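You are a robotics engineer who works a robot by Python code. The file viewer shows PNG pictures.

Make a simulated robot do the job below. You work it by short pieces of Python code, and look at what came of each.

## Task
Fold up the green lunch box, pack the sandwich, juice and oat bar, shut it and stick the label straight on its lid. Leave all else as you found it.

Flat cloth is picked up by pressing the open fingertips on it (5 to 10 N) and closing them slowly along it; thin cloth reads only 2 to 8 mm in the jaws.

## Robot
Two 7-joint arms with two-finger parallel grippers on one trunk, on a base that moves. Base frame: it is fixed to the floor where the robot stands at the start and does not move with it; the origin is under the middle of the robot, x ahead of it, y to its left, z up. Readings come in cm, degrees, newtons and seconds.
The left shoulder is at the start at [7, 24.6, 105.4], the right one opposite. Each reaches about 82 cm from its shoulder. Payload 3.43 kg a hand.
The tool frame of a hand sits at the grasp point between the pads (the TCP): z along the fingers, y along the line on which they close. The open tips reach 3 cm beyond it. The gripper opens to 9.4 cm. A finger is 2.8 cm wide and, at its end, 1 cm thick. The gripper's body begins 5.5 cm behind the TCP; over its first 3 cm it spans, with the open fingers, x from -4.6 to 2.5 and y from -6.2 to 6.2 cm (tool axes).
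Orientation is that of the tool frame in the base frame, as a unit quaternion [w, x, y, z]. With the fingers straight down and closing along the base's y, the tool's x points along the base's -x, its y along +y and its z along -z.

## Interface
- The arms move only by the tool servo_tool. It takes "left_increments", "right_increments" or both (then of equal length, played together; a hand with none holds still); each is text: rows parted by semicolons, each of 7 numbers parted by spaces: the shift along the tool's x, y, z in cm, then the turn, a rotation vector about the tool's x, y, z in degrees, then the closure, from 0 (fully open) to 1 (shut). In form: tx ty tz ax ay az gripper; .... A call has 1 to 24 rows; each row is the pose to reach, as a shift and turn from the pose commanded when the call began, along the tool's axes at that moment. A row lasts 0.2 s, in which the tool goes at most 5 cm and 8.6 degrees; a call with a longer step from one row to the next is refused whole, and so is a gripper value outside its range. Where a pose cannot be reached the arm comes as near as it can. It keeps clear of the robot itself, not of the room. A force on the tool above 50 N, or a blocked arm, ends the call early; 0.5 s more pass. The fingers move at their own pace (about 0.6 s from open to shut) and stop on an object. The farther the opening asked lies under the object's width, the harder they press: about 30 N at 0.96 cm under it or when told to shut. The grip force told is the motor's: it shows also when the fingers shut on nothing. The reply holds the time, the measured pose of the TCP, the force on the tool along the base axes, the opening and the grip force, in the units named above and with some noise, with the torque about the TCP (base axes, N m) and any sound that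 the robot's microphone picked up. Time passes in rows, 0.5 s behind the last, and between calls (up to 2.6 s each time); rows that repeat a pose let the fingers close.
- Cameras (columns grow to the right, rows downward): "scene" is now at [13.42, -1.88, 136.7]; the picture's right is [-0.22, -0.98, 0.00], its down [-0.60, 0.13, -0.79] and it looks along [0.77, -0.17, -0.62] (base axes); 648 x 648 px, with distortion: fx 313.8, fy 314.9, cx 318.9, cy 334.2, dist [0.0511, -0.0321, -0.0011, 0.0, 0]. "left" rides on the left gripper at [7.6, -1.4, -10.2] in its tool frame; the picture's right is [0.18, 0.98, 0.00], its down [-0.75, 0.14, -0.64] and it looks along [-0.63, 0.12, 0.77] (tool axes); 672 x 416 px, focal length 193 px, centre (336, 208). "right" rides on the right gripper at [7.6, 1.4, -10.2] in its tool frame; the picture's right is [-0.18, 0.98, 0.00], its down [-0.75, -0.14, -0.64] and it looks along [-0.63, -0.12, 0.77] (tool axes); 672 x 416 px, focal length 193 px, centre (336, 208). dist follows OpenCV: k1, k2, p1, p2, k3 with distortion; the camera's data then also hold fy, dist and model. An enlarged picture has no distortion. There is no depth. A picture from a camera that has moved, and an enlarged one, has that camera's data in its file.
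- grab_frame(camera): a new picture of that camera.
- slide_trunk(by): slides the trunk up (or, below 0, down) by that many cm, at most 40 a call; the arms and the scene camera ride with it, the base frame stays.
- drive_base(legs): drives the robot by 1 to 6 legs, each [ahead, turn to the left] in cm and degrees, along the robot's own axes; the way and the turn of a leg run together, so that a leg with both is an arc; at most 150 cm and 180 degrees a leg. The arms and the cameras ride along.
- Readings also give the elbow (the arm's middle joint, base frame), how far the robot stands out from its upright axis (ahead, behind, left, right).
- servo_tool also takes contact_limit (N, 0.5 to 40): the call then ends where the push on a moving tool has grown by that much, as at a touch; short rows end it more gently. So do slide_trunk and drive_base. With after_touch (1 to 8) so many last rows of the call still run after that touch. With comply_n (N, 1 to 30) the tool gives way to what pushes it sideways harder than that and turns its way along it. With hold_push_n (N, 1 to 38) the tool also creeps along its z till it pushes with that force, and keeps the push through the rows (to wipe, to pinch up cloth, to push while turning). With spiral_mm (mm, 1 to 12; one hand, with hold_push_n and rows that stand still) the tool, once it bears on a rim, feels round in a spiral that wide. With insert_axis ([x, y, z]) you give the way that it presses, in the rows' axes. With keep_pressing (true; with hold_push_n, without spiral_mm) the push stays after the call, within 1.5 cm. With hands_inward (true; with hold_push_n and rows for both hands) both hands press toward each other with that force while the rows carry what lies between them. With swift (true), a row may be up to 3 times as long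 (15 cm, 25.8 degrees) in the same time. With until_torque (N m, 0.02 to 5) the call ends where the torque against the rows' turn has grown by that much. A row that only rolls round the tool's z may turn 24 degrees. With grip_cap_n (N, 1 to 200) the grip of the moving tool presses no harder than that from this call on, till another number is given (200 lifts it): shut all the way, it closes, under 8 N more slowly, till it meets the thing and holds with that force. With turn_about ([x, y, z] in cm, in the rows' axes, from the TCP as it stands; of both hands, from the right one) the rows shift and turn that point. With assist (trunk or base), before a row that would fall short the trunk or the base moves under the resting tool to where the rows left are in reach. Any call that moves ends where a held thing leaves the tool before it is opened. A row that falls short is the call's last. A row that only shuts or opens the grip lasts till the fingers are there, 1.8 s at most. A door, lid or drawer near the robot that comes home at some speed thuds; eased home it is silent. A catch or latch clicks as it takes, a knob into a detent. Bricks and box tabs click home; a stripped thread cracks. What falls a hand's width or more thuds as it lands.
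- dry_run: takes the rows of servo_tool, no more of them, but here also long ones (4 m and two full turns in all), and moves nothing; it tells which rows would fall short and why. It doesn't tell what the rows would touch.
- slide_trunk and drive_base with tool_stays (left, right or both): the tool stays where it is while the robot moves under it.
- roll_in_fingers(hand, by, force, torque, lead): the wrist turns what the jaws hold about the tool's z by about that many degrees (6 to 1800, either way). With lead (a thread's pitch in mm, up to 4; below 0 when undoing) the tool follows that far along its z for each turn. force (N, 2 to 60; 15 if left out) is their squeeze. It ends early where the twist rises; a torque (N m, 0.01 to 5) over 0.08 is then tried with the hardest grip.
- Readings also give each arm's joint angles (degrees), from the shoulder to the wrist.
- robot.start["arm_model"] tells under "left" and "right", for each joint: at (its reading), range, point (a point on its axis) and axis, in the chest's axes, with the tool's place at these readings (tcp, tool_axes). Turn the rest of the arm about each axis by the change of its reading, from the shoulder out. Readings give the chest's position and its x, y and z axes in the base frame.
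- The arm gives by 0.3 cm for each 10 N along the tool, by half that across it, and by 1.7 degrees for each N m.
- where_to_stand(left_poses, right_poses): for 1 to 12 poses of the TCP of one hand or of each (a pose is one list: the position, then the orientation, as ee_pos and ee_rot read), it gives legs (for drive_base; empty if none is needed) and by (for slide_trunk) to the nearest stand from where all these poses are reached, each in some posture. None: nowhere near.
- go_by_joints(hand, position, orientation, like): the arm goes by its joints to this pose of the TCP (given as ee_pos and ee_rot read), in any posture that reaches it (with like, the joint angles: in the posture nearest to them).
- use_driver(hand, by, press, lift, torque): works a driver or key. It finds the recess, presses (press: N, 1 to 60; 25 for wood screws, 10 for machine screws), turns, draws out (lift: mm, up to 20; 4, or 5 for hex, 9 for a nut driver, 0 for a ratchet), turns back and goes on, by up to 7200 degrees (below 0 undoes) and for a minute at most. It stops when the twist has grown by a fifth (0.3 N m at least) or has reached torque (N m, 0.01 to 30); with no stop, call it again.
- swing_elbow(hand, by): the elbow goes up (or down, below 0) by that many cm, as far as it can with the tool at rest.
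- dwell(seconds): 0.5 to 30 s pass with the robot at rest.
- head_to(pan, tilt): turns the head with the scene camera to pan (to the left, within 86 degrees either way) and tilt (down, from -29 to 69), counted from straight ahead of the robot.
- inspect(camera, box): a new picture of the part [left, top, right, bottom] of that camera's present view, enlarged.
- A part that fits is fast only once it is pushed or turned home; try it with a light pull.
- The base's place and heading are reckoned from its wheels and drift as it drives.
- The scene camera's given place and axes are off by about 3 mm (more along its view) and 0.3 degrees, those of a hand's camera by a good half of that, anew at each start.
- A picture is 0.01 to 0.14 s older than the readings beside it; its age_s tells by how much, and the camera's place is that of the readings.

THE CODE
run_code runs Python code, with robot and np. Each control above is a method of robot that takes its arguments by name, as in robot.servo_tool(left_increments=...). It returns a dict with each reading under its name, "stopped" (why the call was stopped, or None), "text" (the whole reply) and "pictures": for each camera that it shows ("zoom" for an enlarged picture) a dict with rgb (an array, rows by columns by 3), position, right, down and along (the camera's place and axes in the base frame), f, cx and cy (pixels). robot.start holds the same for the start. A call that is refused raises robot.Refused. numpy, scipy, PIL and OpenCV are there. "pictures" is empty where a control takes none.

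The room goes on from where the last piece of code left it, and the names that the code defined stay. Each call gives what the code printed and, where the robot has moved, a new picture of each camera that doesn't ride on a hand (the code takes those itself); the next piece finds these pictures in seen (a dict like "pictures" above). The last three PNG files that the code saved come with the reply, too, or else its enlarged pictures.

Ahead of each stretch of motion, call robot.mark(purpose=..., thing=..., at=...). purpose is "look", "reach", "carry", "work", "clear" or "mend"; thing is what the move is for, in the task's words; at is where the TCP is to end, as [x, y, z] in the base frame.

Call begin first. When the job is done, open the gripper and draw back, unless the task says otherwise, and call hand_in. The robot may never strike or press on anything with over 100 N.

Request:
begin()

```text
The code runs in /workdir/runs/start0.
time: 0.0
left_ee_pos: [51.78, 39.76, 96.72]
left_ee_rot: [-0.001, 0.0, 1.0, 0.0]
left_force: [-1.3, -0.2, 0.5]
left_moment: [-0.01, -0.02, 0.01]
left_opening: 9.42
left_finger_force: 0.1
left_joint angles: [148.8, 51.2, 25.3, 90.1, -28.4, -94.9, 44.6]
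left_elbow: [19.17, 46.6, 120.15]
right_ee_pos: [35.01, -45.34, 102.36]
right_ee_rot: [0.0, 0.0, 1.0, -0.001]
right_force: [0.4, 0.2, -0.6]
right_moment: [0.02, 0.05, -0.01]
right_opening: 9.4
right_finger_force: 0.0
right_joint angles: [121.6, 96.5, 88.3, 115.9, -5.3, -163.9, 96.2]
right_elbow: [6.86, -53.68, 105.08]
trunk travel left (down, up): [-63.4, 20.6]
robot x, y, heading: [-0.14, -0.19, 0.0]
stands out: [57.8, 27.2, 53.9, 59.8]
chest position: [0.01, 0.04, 105.23]
chest axes: [[1.0, 0.0, -0.0001], [0.0, 1.0, 0.0], [0.0001, 0.0, 1.0]]
head pan, tilt: [-12.6, 38.3]
at 0 s; pictures: scene
```

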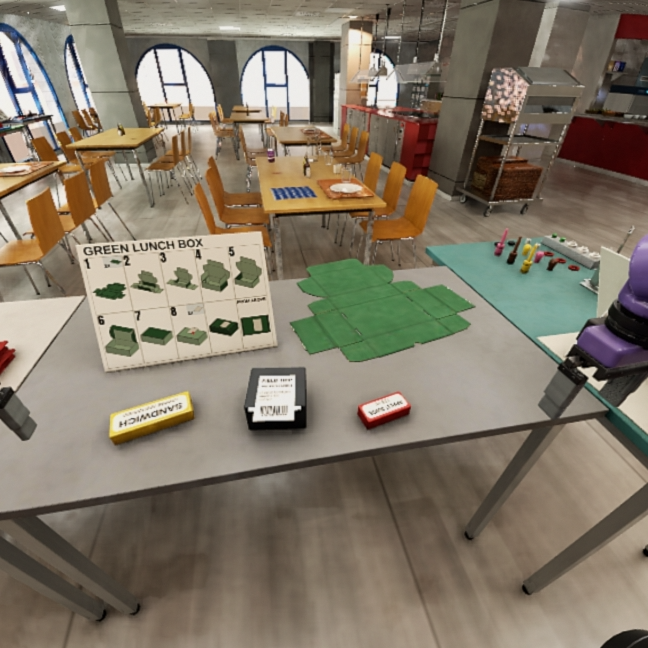

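```python
from PIL import Image
import cv2, os
print(robot.start.keys())
print(robot.start['arm_model'])
p=robot.start['pictures']['scene']
print({k:v for k,v in p.items() if k!='rgb'})
def save(pic,name):
    Image.fromarray(np.asarray(pic['rgb']).astype(np.uint8)).save(name)
r=robot.inspect(camera='scene',box=[70,215,290,385]); print(r['text']); save(r['pictures']['zoom'],'a.png')
r=robot.inspect(camera='scene',box=[280,230,490,390]); save(r['pictures']['zoom'],'b.png')
r=robot.inspect(camera='scene',box=[90,340,430,470]); save(r['pictures']['zoom'],'c.png')
```

```text
dict_keys(['stopped', 'text', 'time', 'left_ee_pos', 'left_ee_rot', 'left_force', 'left_moment', 'left_opening', 'left_finger_force', 'left_joint angles', 'left_elbow', 'right_ee_pos', 'right_ee_rot', 'right_force', 'right_moment', 'right_opening', 'right_finger_force', 'right_joint angles', 'right_elbow', 'trunk travel left (down, up)', 'robot x, y, heading', 'stands out', 'chest position', 'chest axes', 'head pan, tilt', 'pictures', 'arm_model'])
{'left': {'at': [148.75, 51.17, 25.32, 90.09, -28.4, -94.95, 44.56], 'range': [[-66.0, 170.0], [-23.0, 147.0], [-147.0, 147.0], [2.0, 144.0], [-164.0, 164.0], [-164.0, 164.0], [-172.0, 172.0]], 'point': [[6.99, 17.71, 0.01], [6.99, 24.63, 0.01], [9.81, 31.4, 4.66], [19.21, 46.39, 14.98], [30.29, 45.82, 14.59], [51.79, 39.69, 10.39], [51.79, 39.7, 4.89]], 'axis': [[0.0, -1.0, 0.0], [-0.855, 0.0, 0.5187], [-0.3252, -0.779, -0.5361], [0.0004, 0.5668, -0.8239], [-0.9451, 0.2693, 0.1849], [-0.6075, -0.6177, 0.4994], [-0.0008, -0.0004, 1.0]], 'slides': [False, False, False, False, False, False, False], 'tcp': [51.81, 39.7, -8.61], 'tool_axes': [[-1.0, -0.0008, -0.0008], [-0.0008, 1.0, 0.0004], [0.0008, 0.0004, -1.0]]}, 'right': {'at': [121.6, 96.47, 88.33, 115.85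, -5.28, -163.87, 96.2], 'range': [[-66.0, 170.0], [-23.0, 147.0], [-147.0, 147.0], [2.0, 144.0], [-164.0, 164.0], [-164.0, 164.0], [-172.0, 172.0]], 'point': [[6.99, -17.7, 0.01], [6.99, -24.62, 0.01], [6.16, -33.25, -0.5], [6.77, -53.73, -0.23], [16.37, -52.97, 5.31], [34.94, -45.42, 16.04], [34.96, -45.43, 10.54]], 'axis': [[0.0, -1.0, 0.0], [0.5241, 0.0, -0.8517], [-0.0959, -0.9936, -0.059], [-0.4992, -0.0032, 0.8665], [0.8168, 0.332, 0.4718], [0.862, 0.0937, -0.4981], [0.0025, -0.001, -1.0]], 'slides': [False, False, False, False, False, False, False], 'tcp': [34.99, -45.44, -2.96], 'tool_axes': [[-1.0, -0.0008, -0.0025], [-0.0008, 1.0, -0.001], [0.0025, -0.001, -1.0]]}}
{'position': array([ 13.42,  -1.88, 136.7 ]), 'right': array([-0.2178, -0.976 ,  0.    ]), 'down': array([-0.6045,  0.1349, -0.7851]), 'along': array([ 0.7663, -0.171 , -0.6194]), 'f': 313.8, 'cx': 318.9, 'cy': 334.2, 'fy': 314.9, 'dist': array([ 0.0511, -0.0321, -0.0011,  0.    ,  0.    ]), 'model': 'radial', 'age_s': 0.03}
3.01 times; it has an f, cx and cy of its own
at 0 s; pictures: a.png, b.png, c.png
```

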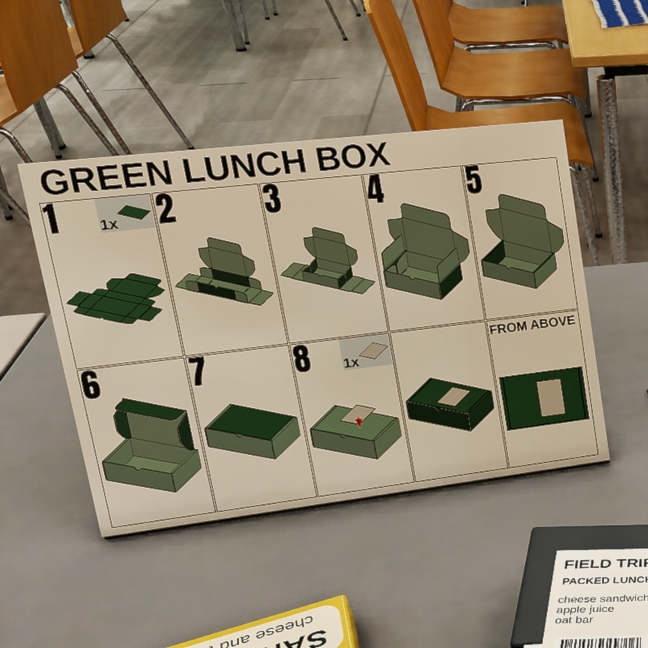

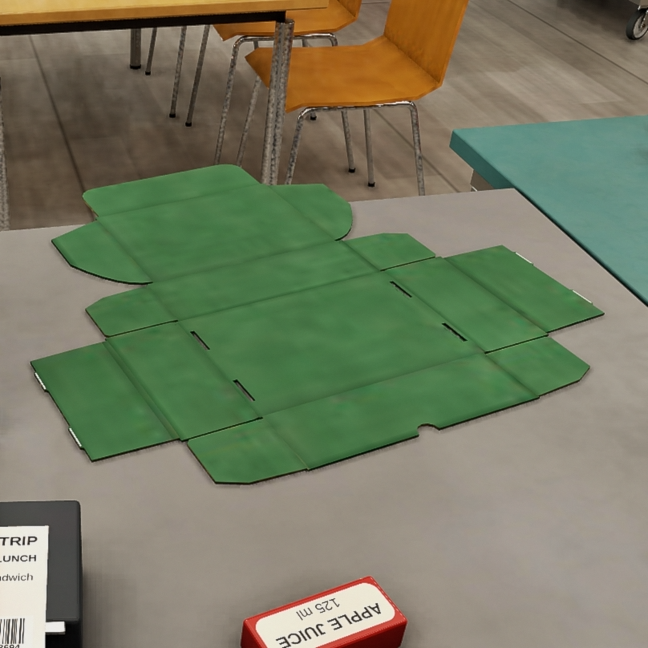

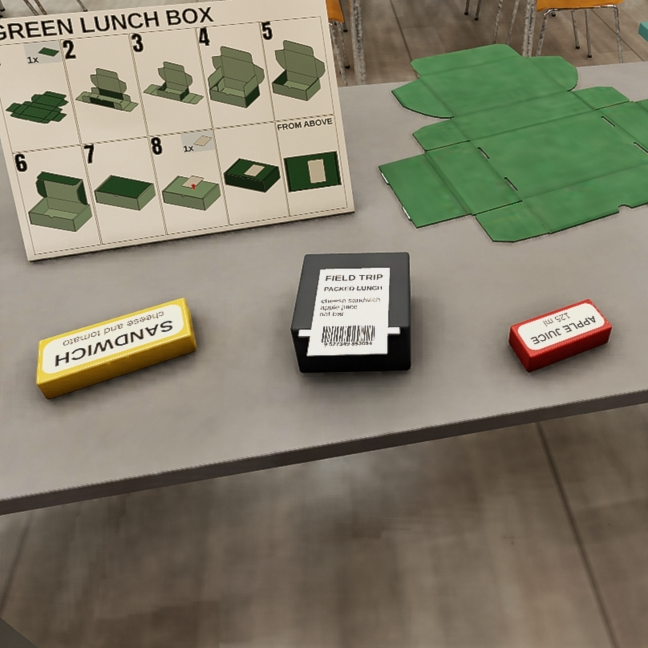

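```python
r=robot.inspect(camera='scene',box=[85,245,190,320]); save(r['pictures']['zoom'],'a.png')
r=robot.inspect(camera='scene',box=[170,235,275,310]); save(r['pictures']['zoom'],'b.png')
r=robot.inspect(camera='scene',box=[95,290,200,370]); save(r['pictures']['zoom'],'c.png')
```

```text
at 0 s; pictures: a.png, b.png, c.png
```

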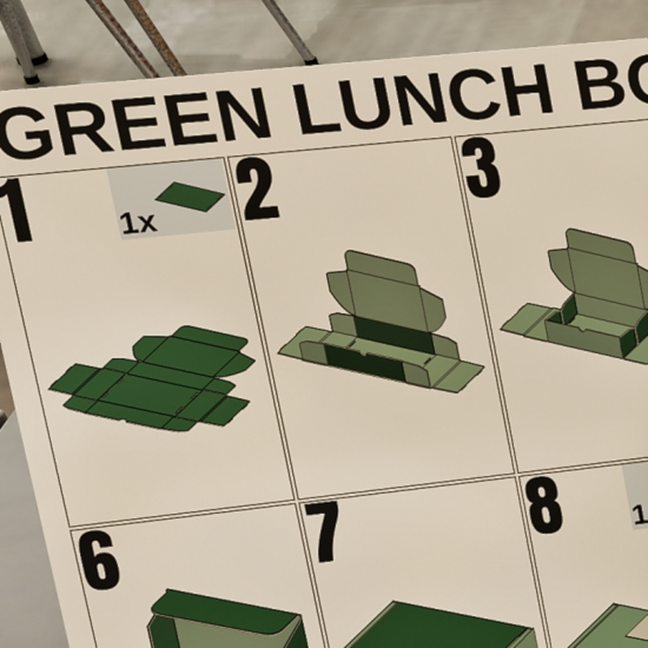

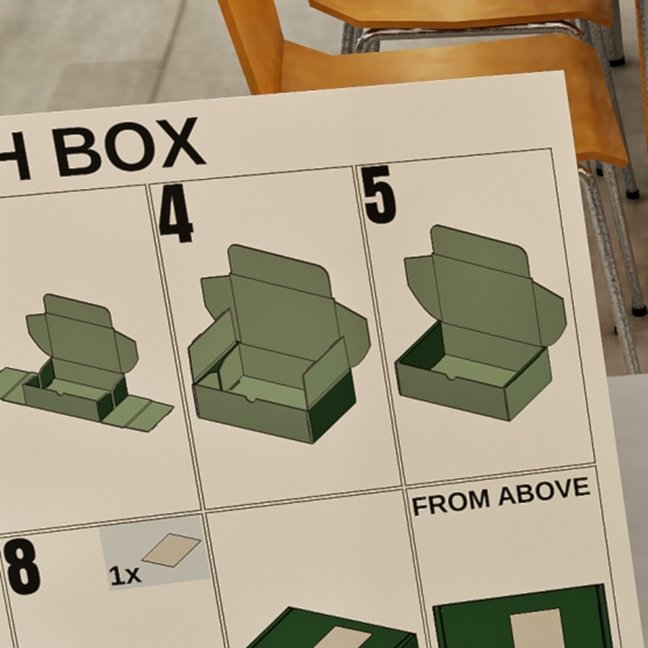

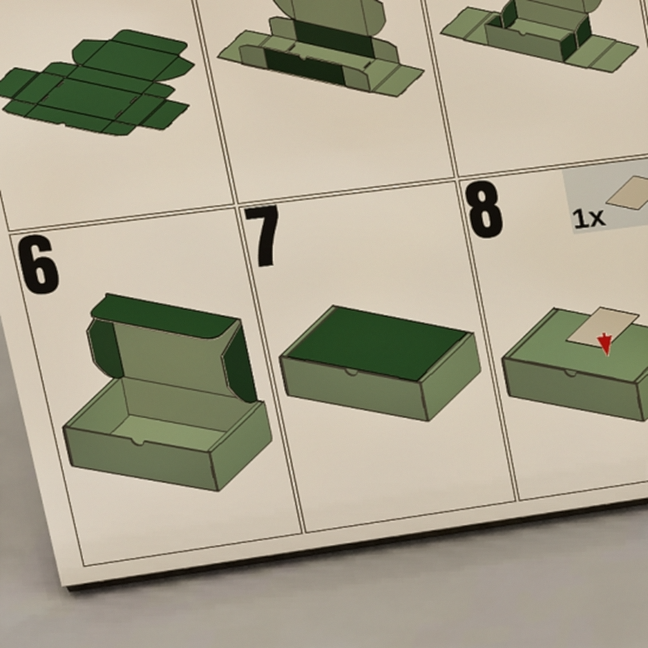

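```python
r=robot.inspect(camera='scene',box=[175,280,280,360]); save(r['pictures']['zoom'],'a.png')
r=robot.inspect(camera='scene',box=[0,280,160,470]); save(r['pictures']['zoom'],'b.png')
r=robot.inspect(camera='scene',box=[420,200,648,440]); save(r['pictures']['zoom'],'c.png')
```

```text
at 0 s; pictures: a.png, b.png, c.png
```

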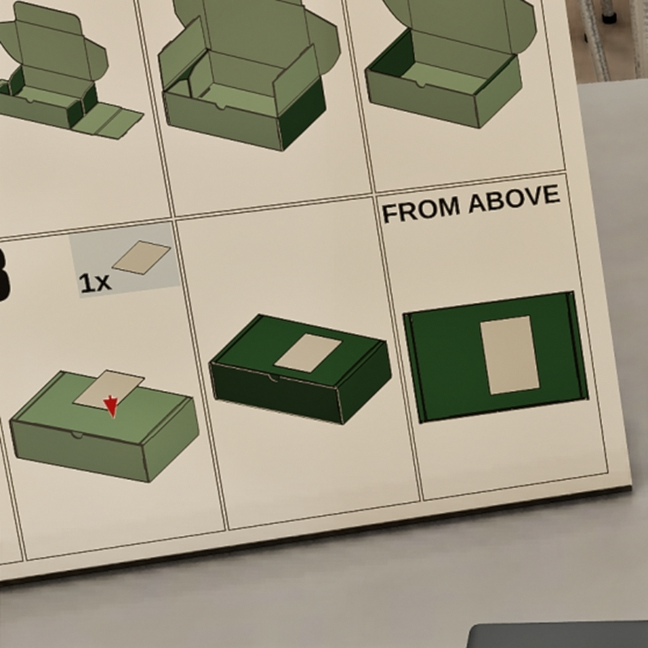

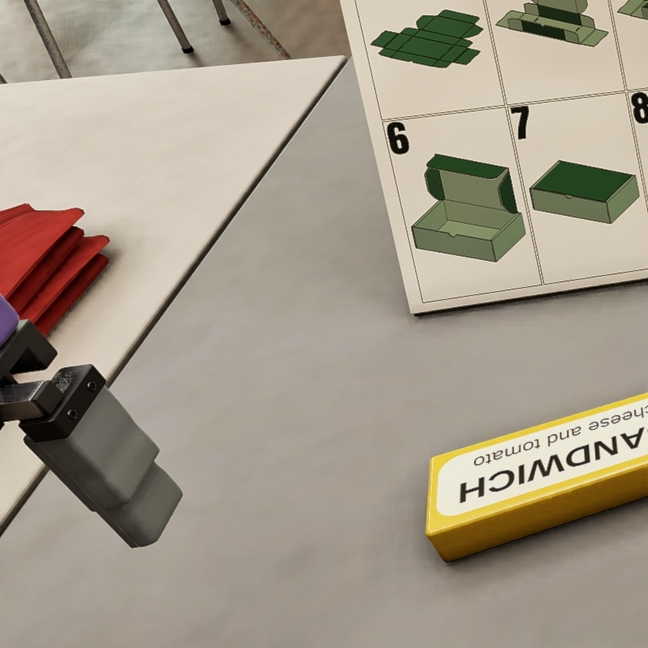

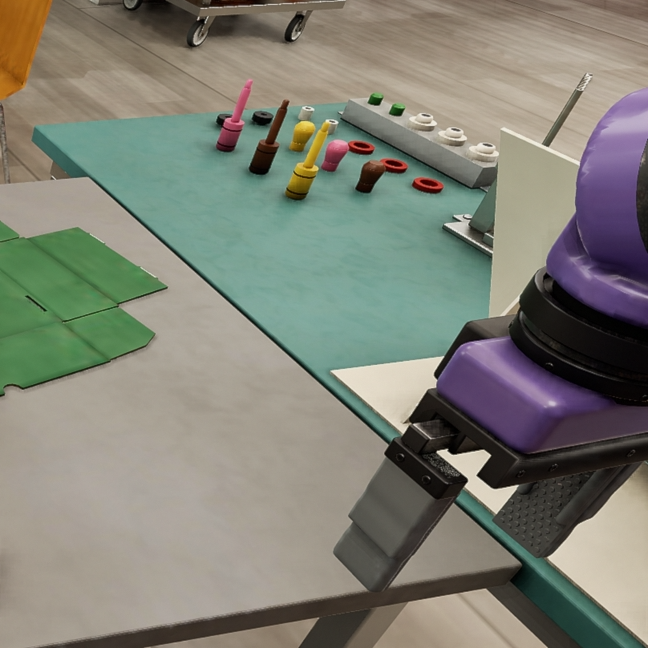

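```python
r=robot.grab_frame(camera='left'); L0=r['pictures']['left']; save(L0,'a.png')
r=robot.grab_frame(camera='right'); R0=r['pictures']['right']; save(R0,'b.png')
print({k:v for k,v in L0.items() if k!='rgb'});print({k:v for k,v in R0.items() if k!='rgb'})
r=robot.inspect(camera='scene',box=[225,345,330,445]); save(r['pictures']['zoom'],'c.png')
```

```text
{'position': array([ 44.09,  38.26, 106.92]), 'right': array([-1.854e-01,  9.827e-01,  7.000e-04]), 'down': array([0.7538, 0.1417, 0.6416]), 'along': array([ 0.6304,  0.1194, -0.7671]), 'f': 192.6, 'cx': 336.0, 'cy': 208.0, 'age_s': 0.037}
{'position': array([ 27.42, -44.07, 112.5 ]), 'right': array([ 0.1845,  0.9829, -0.0027]), 'down': array([ 0.752 , -0.1394,  0.6443]), 'along': array([ 0.6329, -0.1208, -0.7648]), 'f': 192.6, 'cx': 336.0, 'cy': 208.0, 'age_s': 0.027}
at 0 s; pictures: a.png, b.png, c.png
```

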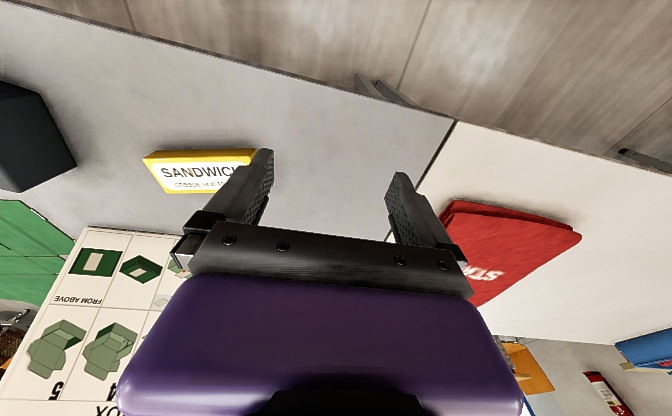

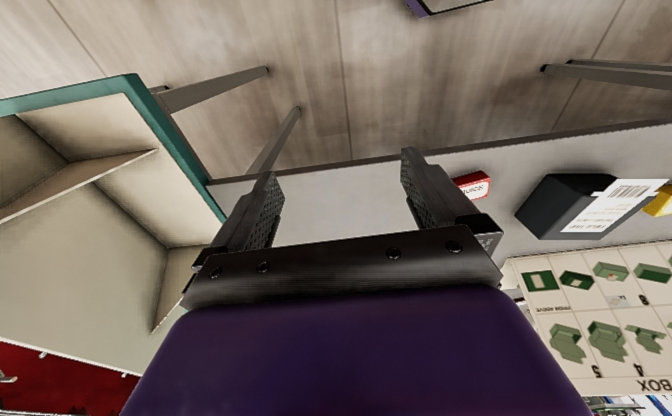

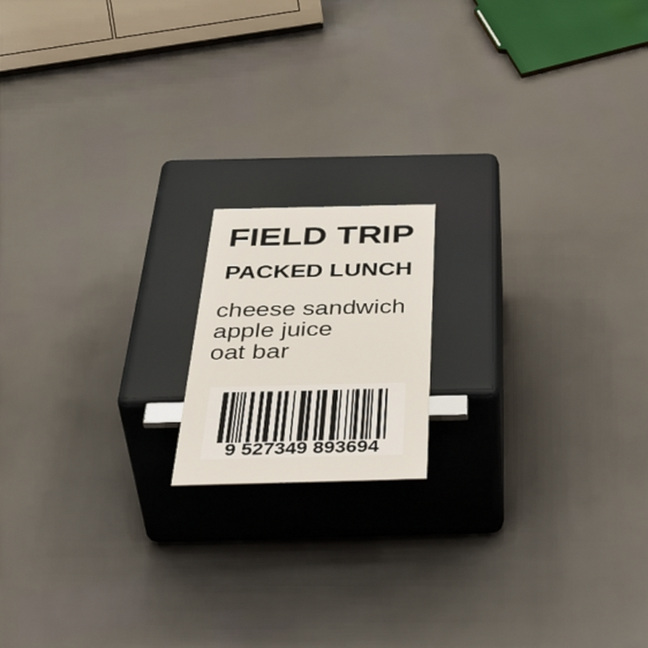

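```python
from scipy.spatial.transform import Rotation as Rot
def ray(pic,u,v):
    fx=pic['f']; fy=pic.get('fy',fx)
    if pic.get('dist') is not None and np.any(np.asarray(pic['dist'])!=0):
        K=np.array([[fx,0,pic['cx']],[0,fy,pic['cy']],[0,0,1.]])
        x,y=cv2.undistortPoints(np.array([[[u,v]]],float),K,np.asarray(pic['dist'],float))[0,0]
    else:
        x=(u-pic['cx'])/fx; y=(v-pic['cy'])/fy
    d=np.asarray(pic['along'])+x*np.asarray(pic['right'])+y*np.asarray(pic['down'])
    return np.asarray(pic['position'],float), d/np.linalg.norm(d)
def onz(pic,u,v,z):
    o,d=ray(pic,u,v); return o+d*(z-o[2])/d[2]
def onplane(pic,u,v,p0,n):
    o,d=ray(pic,u,v); return o+d*np.dot(np.asarray(p0)-o,n)/np.dot(d,n)
def proj(pic,P):
    P=np.asarray(P,float)-np.asarray(pic['position'])
    z=P@np.asarray(pic['along']); x=P@np.asarray(pic['right'])/z; y=P@np.asarray(pic['down'])/z
    fx=pic['f']; fy=pic.get('fy',fx)
    if pic.get('dist') is not None:
        k1,k2,p1,p2,k3=pic['dist']; r2=x*x+y*y; c=1+k1*r2+k2*r2*r2+k3*r2**3
        x,y=x*c+2*p1*x*y+p2*(r2+2*x*x), y*c+p1*(r2+2*y*y)+2*p2*x*y
    return np.stack([fx*x+pic['cx'],fy*y+pic['cy']],-1)
def tri(*obs):
    A=np.zeros((3,3));b=np.zeros(3);rs=[]
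    for pic,u,v in obs:
        o,d=ray(pic,u,v); M=np.eye(3)-np.outer(d,d); A+=M; b+=M@o; rs.append((o,M))
    P=np.linalg.solve(A,b)
    return P,[round(float(np.linalg.norm(M@(P-o))),2) for o,M in rs]
np.set_printoptions(precision=2,suppress=True,linewidth=150)
S0=robot.start['pictures']['scene']
print('card bottom right',tri((S0,277,346.5),(L0,86,227)))
print('table corner near right',tri((S0,608,413),(R0,207,183)))
print('sandwich',tri((S0,187.5,391),(L0,161,192)), tri((S0,193,409),(L0,143,159)))
robot.mark(purpose='look',thing='oat bar',at=[51.8,39.8,96.7])
r=robot.head_to(pan=25,tilt=38); print(r['text'])
```

```text
card bottom right (array([79.99, -4.96, 80.39]), [0.18, 0.18])
table corner near right (array([ 43.19, -73.59,  79.6 ]), [0.2, 0.2])
sandwich (array([65.1 , 16.03, 83.87]), [0.25, 0.25]) (array([60.57, 14.76, 82.87]), [0.3, 0.3])
time: 1.4
left_ee_pos: [51.78, 39.76, 96.72]
left_ee_rot: [-0.001, 0.0, 1.0, 0.0]
left_force: [0.0, 0.1, -0.2]
left_moment: [0.03, 0.01, 0.03]
left_opening: 9.42
left_finger_force: 0.1
left_joint angles: [148.8, 51.2, 25.3, 90.1, -28.4, -94.9, 44.6]
left_elbow: [19.17, 46.6, 120.15]
right_ee_pos: [35.01, -45.34, 102.36]
right_ee_rot: [0.0, 0.0, 1.0, -0.001]
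right_force: [-0.4, 0.0, 0.5]
right_moment: [-0.01, 0.0, 0.03]
right_opening: 9.4
right_finger_force: 0.1
right_joint angles: [121.6, 96.5, 88.3, 115.9, -5.3, -163.9, 96.2]
right_elbow: [6.86, -53.68, 105.08]
trunk travel left (down, up): [-63.4, 20.6]
robot x, y, heading: [-0.14, -0.19, 0.0]
stands out: [57.8, 27.2, 53.9, 59.8]
chest position: [0.01, 0.04, 105.23]
chest axes: [[1.0, 0.0, -0.0001], [0.0, 1.0, 0.0], [0.0001, 0.0, 1.0]]
head pan, tilt: [25.1, 38.1]
at 1 s; pictures: scene
```

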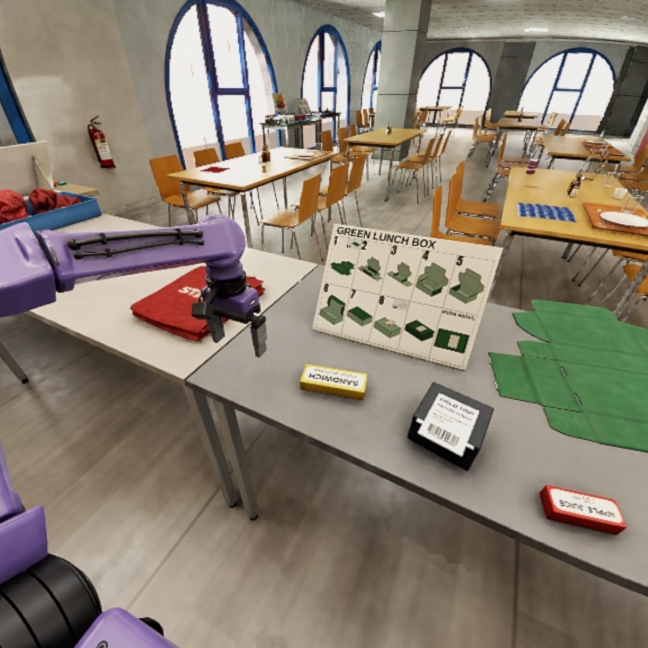

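```python
S1=seen['scene']
ZT=80.2
for n,(u,v) in dict(tab_nr=(608,412),tab_fr=(446,266),tab_fl_edge=(272,281),tab_nl=(0,513),card_bl=(106,370),card_br=(277,346),sandw=(150,418),juice=(385,410),disp=(277,428),
   blank_fl=(350,361),blank_fr=(470,324),blank_l=(292,323),blank_r=(474,307),tuck_l=(307,267),tuck_r=(356,258)).items():
    print(n,onz(S0,u,v,ZT))
for n,(u,v) in dict(tab_nl=(187,381),tab_fl=(318,265),card_bl=(313,329),card_br=(465,370)).items():
    print(n,onz(S1,u,v,ZT))
r=robot.inspect(camera='scene',box=[290,200,530,400]); save(r['pictures']['zoom'],'a.png')
r=robot.inspect(camera='left',box=[0,60,220,416]); save(r['pictures']['zoom'],'b.png')
r=robot.inspect(camera='right',box=[440,130,672,416]); save(r['pictures']['zoom'],'c.png')
```

```text
tab_nr [ 42.87 -73.    80.2 ]
tab_fr [114.66 -75.95  80.2 ]
tab_fl_edge [117.86  -7.48  80.2 ]
tab_nl [47.72 45.32 80.2 ]
card_bl [80.79 37.69 80.2 ]
card_br [80.71 -4.99 80.2 ]
sandw [62.88 24.31 80.2 ]
juice [ 53.69 -25.9   80.2 ]
disp [54.25 -1.96 80.2 ]
blank_fl [ 70.51 -22.97  80.2 ]
blank_fr [ 78.22 -62.77  80.2 ]
blank_l [ 90.45 -10.68  80.2 ]
blank_r [ 86.16 -69.34  80.2 ]
tuck_l [126.22 -22.21  80.2 ]
tuck_r [129.81 -43.7   80.2 ]
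tab_nl [47.85 55.51 80.2 ]
tab_fl [118.95  53.66  80.2 ]
card_bl [79.7  36.85 80.2 ]
card_br [80.54 -5.48 80.2 ]
at 1 s; pictures: a.png, b.png, c.png
```

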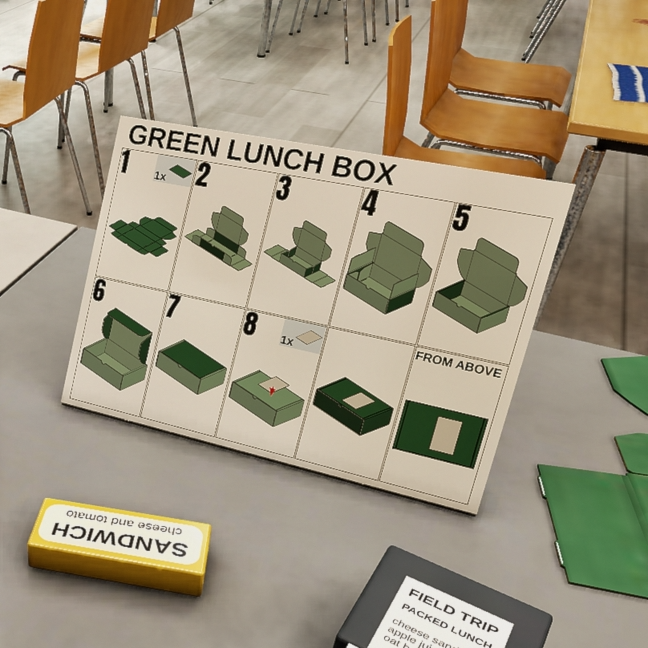

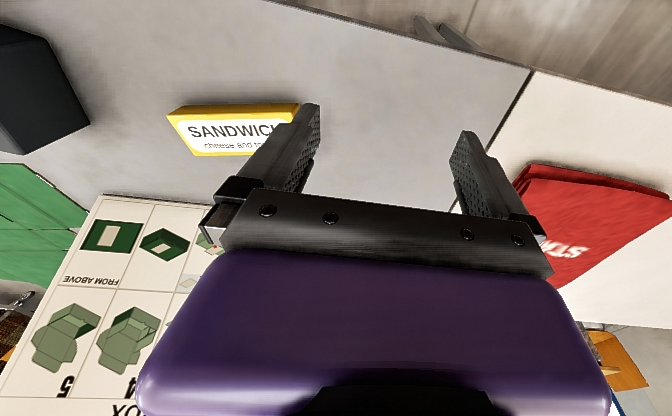

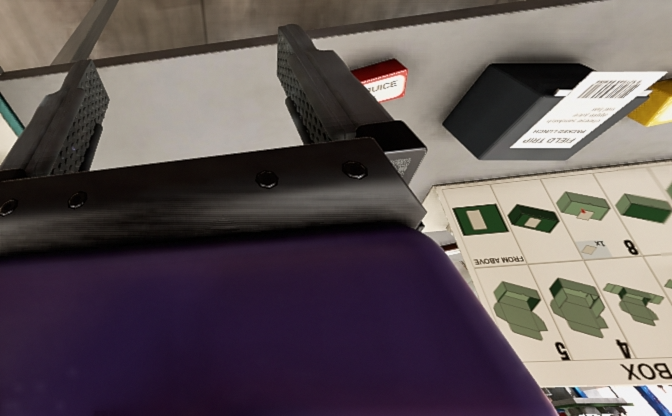

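```python
robot.mark(purpose='look',thing='green lunch box',at=[35.0,-45.3,102.4])
r=robot.head_to(pan=-27,tilt=38)
S2=robot.grab_frame(camera='scene')['pictures']['scene']
def topview(pic,x0,x1,y0,y1,z,s=12,grid=5):
    # image: up = +x, left = +y
    H=int((x1-x0)*s);W=int((y1-y0)*s)
    X=x1-(np.arange(H)+.5)/s; Y=y1-(np.arange(W)+.5)/s
    P=np.stack([np.repeat(X[:,None],W,1),np.repeat(Y[None],H,0),np.full((H,W),z)],-1)
    uv=proj(pic,P).astype(np.float32)
    im=cv2.remap(np.asarray(pic['rgb']).astype(np.uint8),uv[...,0],uv[...,1],cv2.INTER_CUBIC)
    if grid:
        for x in np.arange(np.ceil(x0/grid)*grid,x1,grid):
            v=int((x1-x)*s); cv2.line(im,(0,v),(8,v),(255,255,0),1); cv2.putText(im,'%g'%x,(10,v+4),0,.35,(255,255,0),1)
            for y in np.arange(np.ceil(y0/grid)*grid,y1,grid):
                cv2.circle(im,(int((y1-y)*s),v),1,(255,255,0),-1)
        for y in np.arange(np.ceil(y0/grid)*grid,y1,grid):
            u=int((y1-y)*s); cv2.line(im,(u,0),(u,8),(255,255,0),1); cv2.putText(im,'%g'%y,(u-10,20),0,.35,(255,255,0),1)
    return im
c=proj(S2,np.array([[70,-23,ZT],[78,-63,ZT],[90,-10,ZT],[86,-70,ZT],[126,-22,ZT],[130,-44,ZT]]));print(c)
b=[int(c[:,0].min()-10),int(c[:,1].min()-10),int(c[:,0].max()+10),int(c[:,1].max()+10)]
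Z2=robot.inspect(camera='scene',box=b)['pictures']['zoom']; save(Z2,'a.png')
Image.fromarray(topview(Z2,65,135,-75,-5,ZT+.3,s=14)).save('b.png')
```

```text
[[284.19 363.71]
 [389.85 309.54]
 [216.17 335.28]
 [392.11 293.05]
 [226.38 274.29]
 [276.68 259.16]]
at 3 s; pictures: scene, a.png, b.png
```

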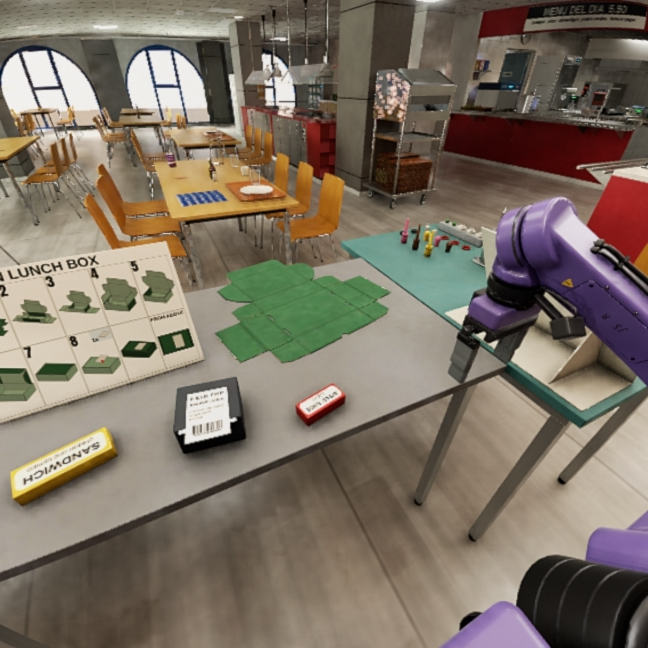

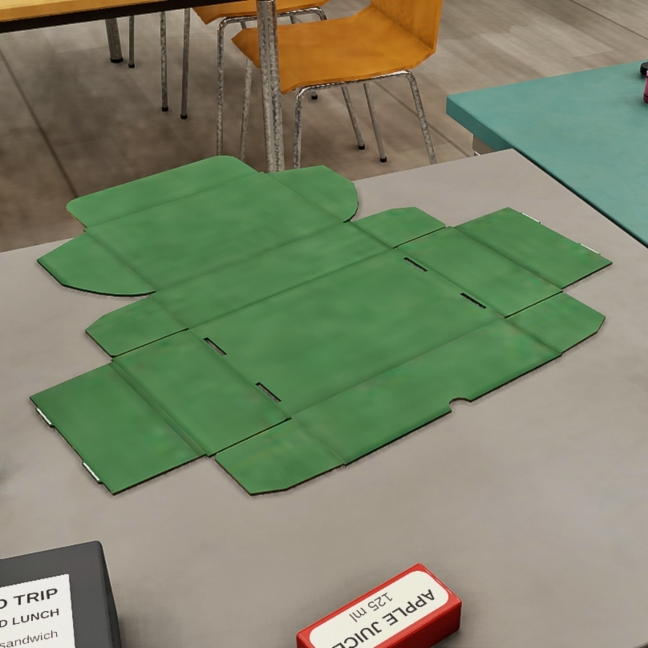

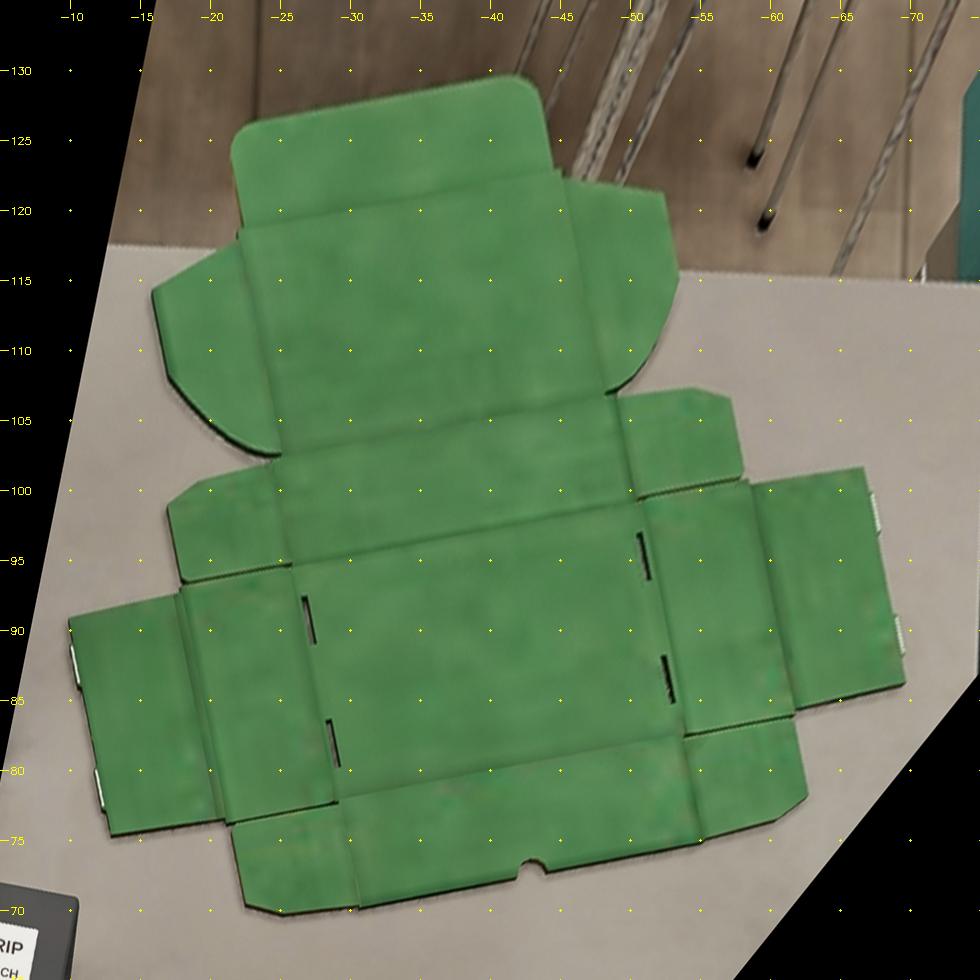

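```python
for z in (15,25,35): print(z,onz(R0,421,16,z),onz(R0,490,0,z))
Za=robot.inspect(camera='scene',box=[210,300,320,375])['pictures']['zoom']; save(Za,'a.png')
Zb=robot.inspect(camera='scene',box=[300,260,400,350])['pictures']['zoom']; save(Zb,'b.png')
Zc=robot.inspect(camera='scene',box=[205,250,310,330])['pictures']['zoom']; save(Zc,'c.png')
```

```text
15 [ 24.97 -12.78  15.  ] [25.31 10.3  15.  ]
25 [ 25.22 -15.99  25.  ] [25.52  4.72 25.  ]
35 [ 25.48 -19.2   35.  ] [25.74 -0.86 35.  ]
at 3 s; pictures: a.png, b.png, c.png
```

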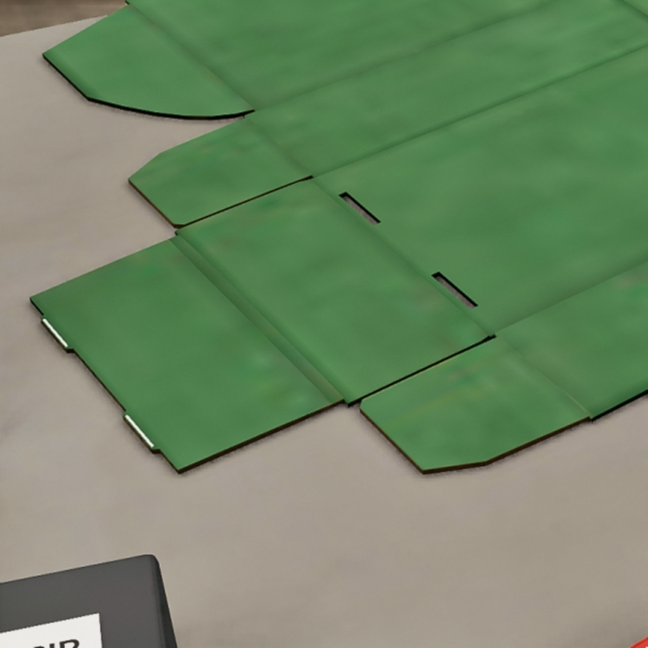

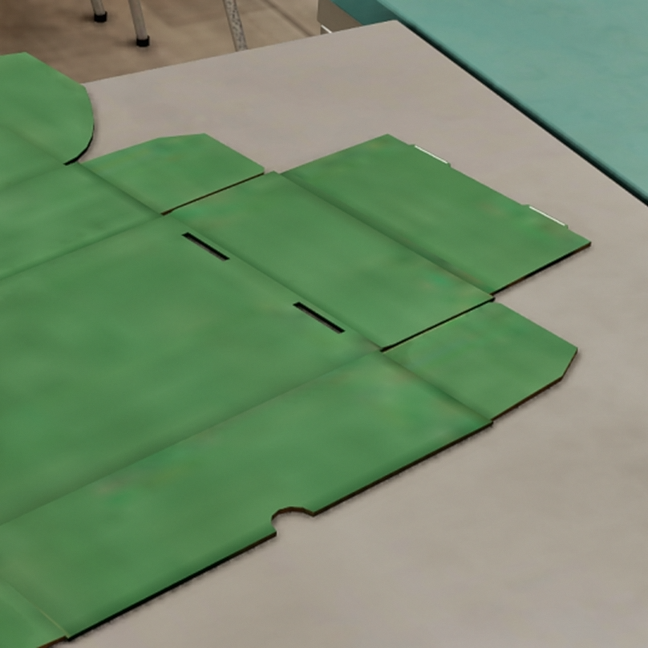

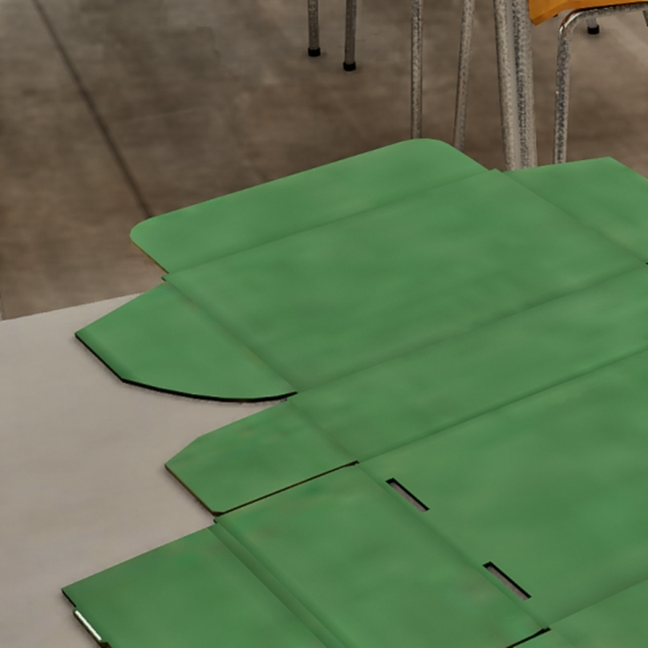

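```python
robot.mark(purpose='look',thing='oat bar',at=[35.0,-45.3,102.4])
r=robot.head_to(pan=-62,tilt=42)
S3=robot.grab_frame(camera='scene')['pictures']['scene']
Image.fromarray(topview(S3,-60,130,-190,-20,ZT,s=5,grid=10)).save('a.png')
```

```text
at 4 s; pictures: scene, a.png
```

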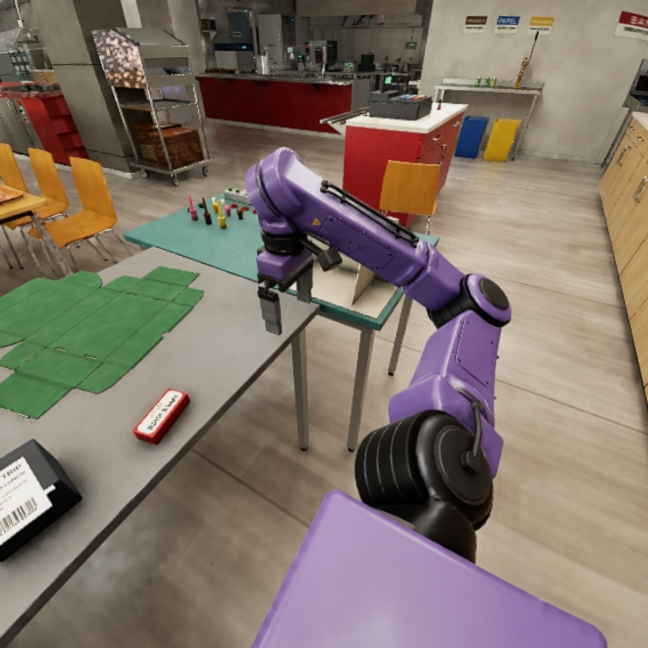

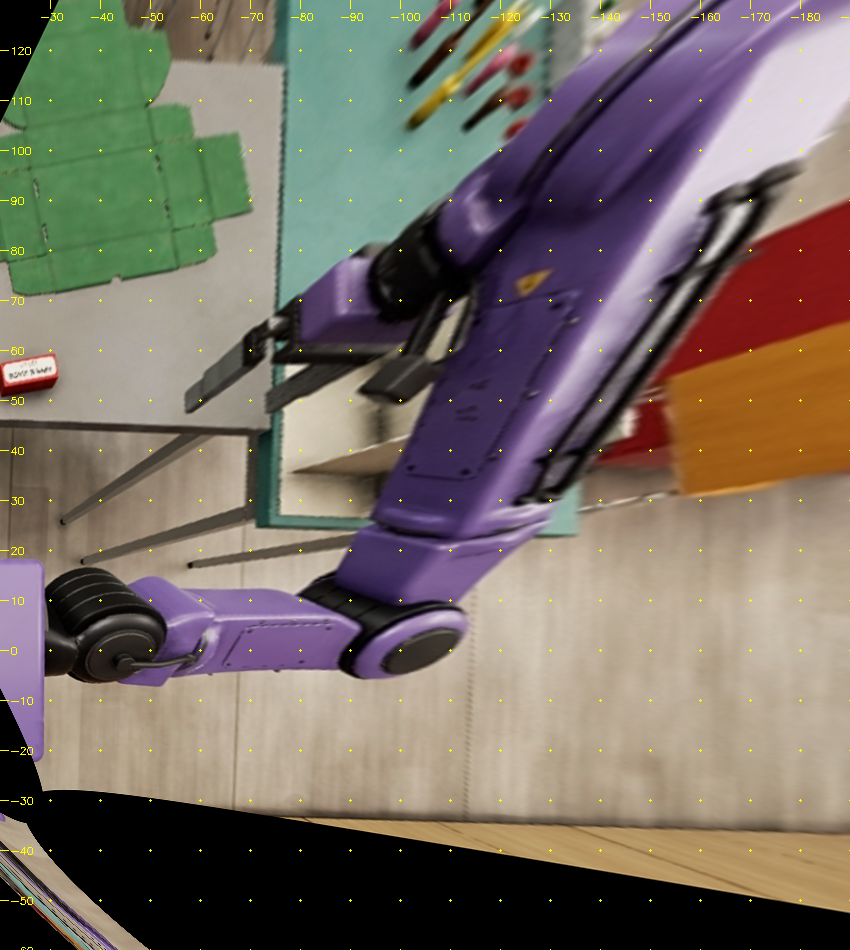

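```python
Za=robot.inspect(camera='scene',box=[270,200,450,350])['pictures']['zoom']; save(Za,'a.png')
Rb=robot.inspect(camera='right',box=[0,60,260,400])['pictures']['zoom']; save(Rb,'b.png')
for z in (110,112,115,118): print(z,onz(S3,335,491,z),onz(S3,603,635,z))
print(onz(S0,538,337,80.5),onz(S0,596,318,80.5), onz(S2,489,290,80.5))
```

```text
110 [ 12.7  -17.21 110.  ] [ -5.47 -17.06 110.  ]
112 [ 12.41 -16.46 112.  ] [ -4.37 -16.32 112.  ]
115 [ 11.98 -15.33 115.  ] [ -2.72 -15.21 115.  ]
118 [ 11.55 -14.21 118.  ] [ -1.06 -14.1  118.  ]
[ 68.23 -77.2   80.5 ] [  72.27 -100.86   80.5 ] [  71.79 -100.57   80.5 ]
at 4 s; pictures: a.png, b.png
```

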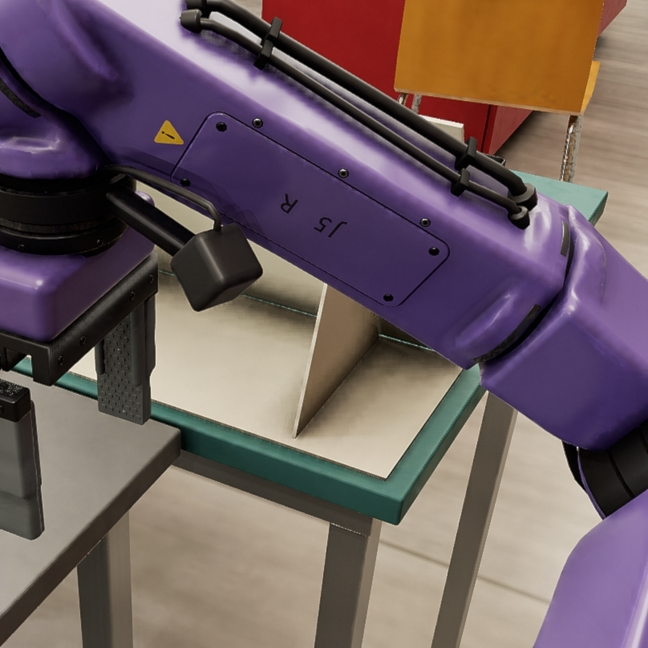

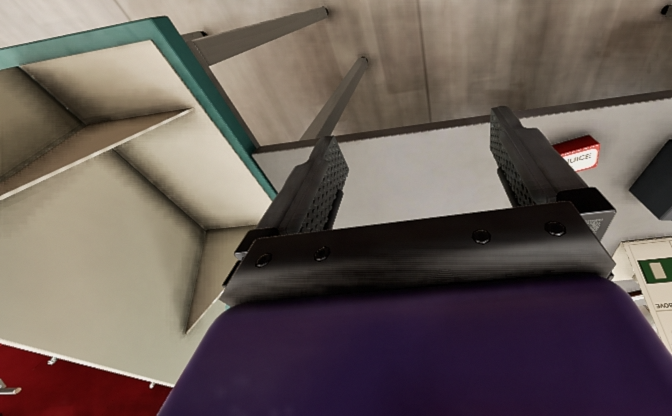

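```python
robot.mark(purpose='reach',thing='green lunch box',at=[51.8,39.8,107.7])
r=robot.head_to(pan=0,tilt=58)
r=robot.slide_trunk(by=11); print(r['text'])
S4=robot.grab_frame(camera='scene')['pictures']['scene']; print({k:v for k,v in S4.items() if k!='rgb'})
```

```text
time: 8.1
left_ee_pos: [52.02, 39.65, 107.65]
left_ee_rot: [-0.001, 0.0, 1.0, 0.0]
left_force: [-0.7, -0.4, -0.3]
left_moment: [-0.02, -0.01, -0.01]
left_opening: 9.42
left_finger_force: 0.1
left_joint angles: [148.7, 51.0, 25.3, 90.0, -28.3, -94.9, 44.5]
left_elbow: [19.23, 46.16, 131.36]
right_ee_pos: [35.07, -45.44, 113.28]
right_ee_rot: [0.0, -0.001, 1.0, -0.001]
right_force: [0.1, -0.3, 0.6]
right_moment: [0.0, -0.01, 0.0]
right_opening: 9.4
right_finger_force: 0.1
right_joint angles: [121.7, 96.5, 88.2, 115.9, -5.4, -163.9, 96.1]
right_elbow: [6.65, -53.45, 116.13]
trunk travel left (down, up): [-74.4, 9.6]
robot x, y, heading: [-0.14, -0.19, 0.0]
stands out: [57.9, 27.2, 53.8, 59.8]
chest position: [0.06, 0.11, 116.36]
chest axes: [[1.0, 0.0, -0.0001], [0.0, 1.0, 0.0], [0.0001, 0.0, 1.0]]
head pan, tilt: [0.0, 57.9]
{'position': array([ 11.91,  -0.  , 144.98]), 'right': array([ 0., -1.,  0.]), 'down': array([-0.85, -0.  , -0.53]), 'along': array([ 0.53,  0.  , -0.85]), 'f': 313.8, 'cx': 318.9, 'cy': 334.2, 'fy': 314.9, 'dist': array([ 0.05, -0.03, -0.  ,  0.  ,  0.  ]), 'model': 'radial', 'age_s': 0.032}
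at 8 s; pictures: scene
```

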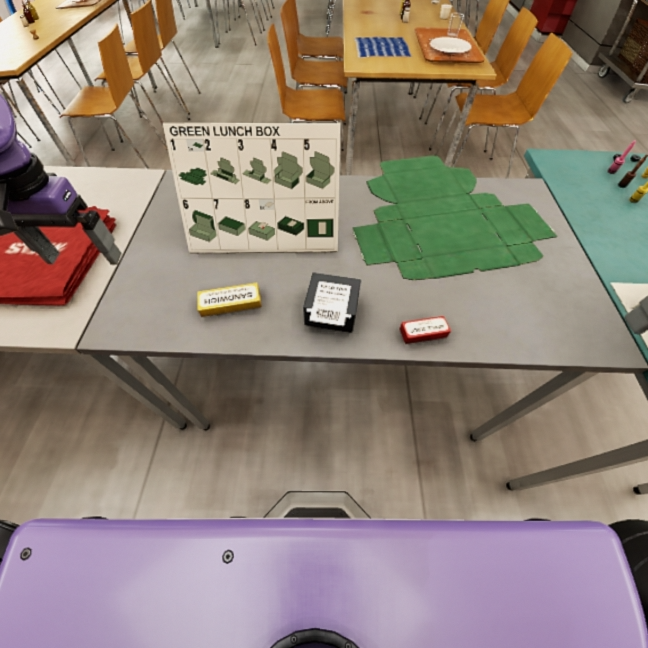

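```python
print('legs',onz(S4,473,437,0),onz(S4,510,487,0),onz(S4,206,428,0))
bl,br=onz(S4,189,251,80.3),onz(S4,338,250,80.3); print(bl,br,np.linalg.norm(bl-br))
for z in (102,104,106,108):
    a,b=onz(S4,163,123,z),onz(S4,342,122,z); print(z,a,b,np.linalg.norm(a-b))
print('disp top', tri((S4,312,273),(R0,566,238)), tri((S4,360,279),(R0,538,238)))
Z4=robot.inspect(camera='scene',box=[180,130,570,400])['pictures']['zoom']
Image.fromarray(topview(Z4,40,135,-80,40,80.2,s=9,grid=10)).save('a.png')
r=robot.grab_frame(camera='left'); L1=r['pictures']['left']; save(L1,'b.png')
r=robot.grab_frame(camera='right'); R1=r['pictures']['right']; save(R1,'c.png')
```

```text
legs [ 48.59 -68.96   0.  ] [ 28.6  -78.77   0.  ] [52.36 51.51  0.  ]
[80.52 37.42 80.3 ] [81.2 -5.5 80.3] 42.92232582174119
102 [105.45  41.95 102.  ] [106.46  -6.2  102.  ] 48.15683220853546
104 [101.1  40.  104. ] [102.06  -5.91 104.  ] 45.9159372709582
106 [ 96.75  38.05 106.  ] [ 97.66  -5.62 106.  ] 43.67504233338094
108 [ 92.4   36.09 108.  ] [ 93.26  -5.33 108.  ] 41.43414739580367
disp top (array([70.39,  1.83, 82.67]), [0.23, 0.23]) (array([63.86, -9.93, 86.96]), [0.2, 0.2])
at 8 s; pictures: a.png, b.png, c.png
```

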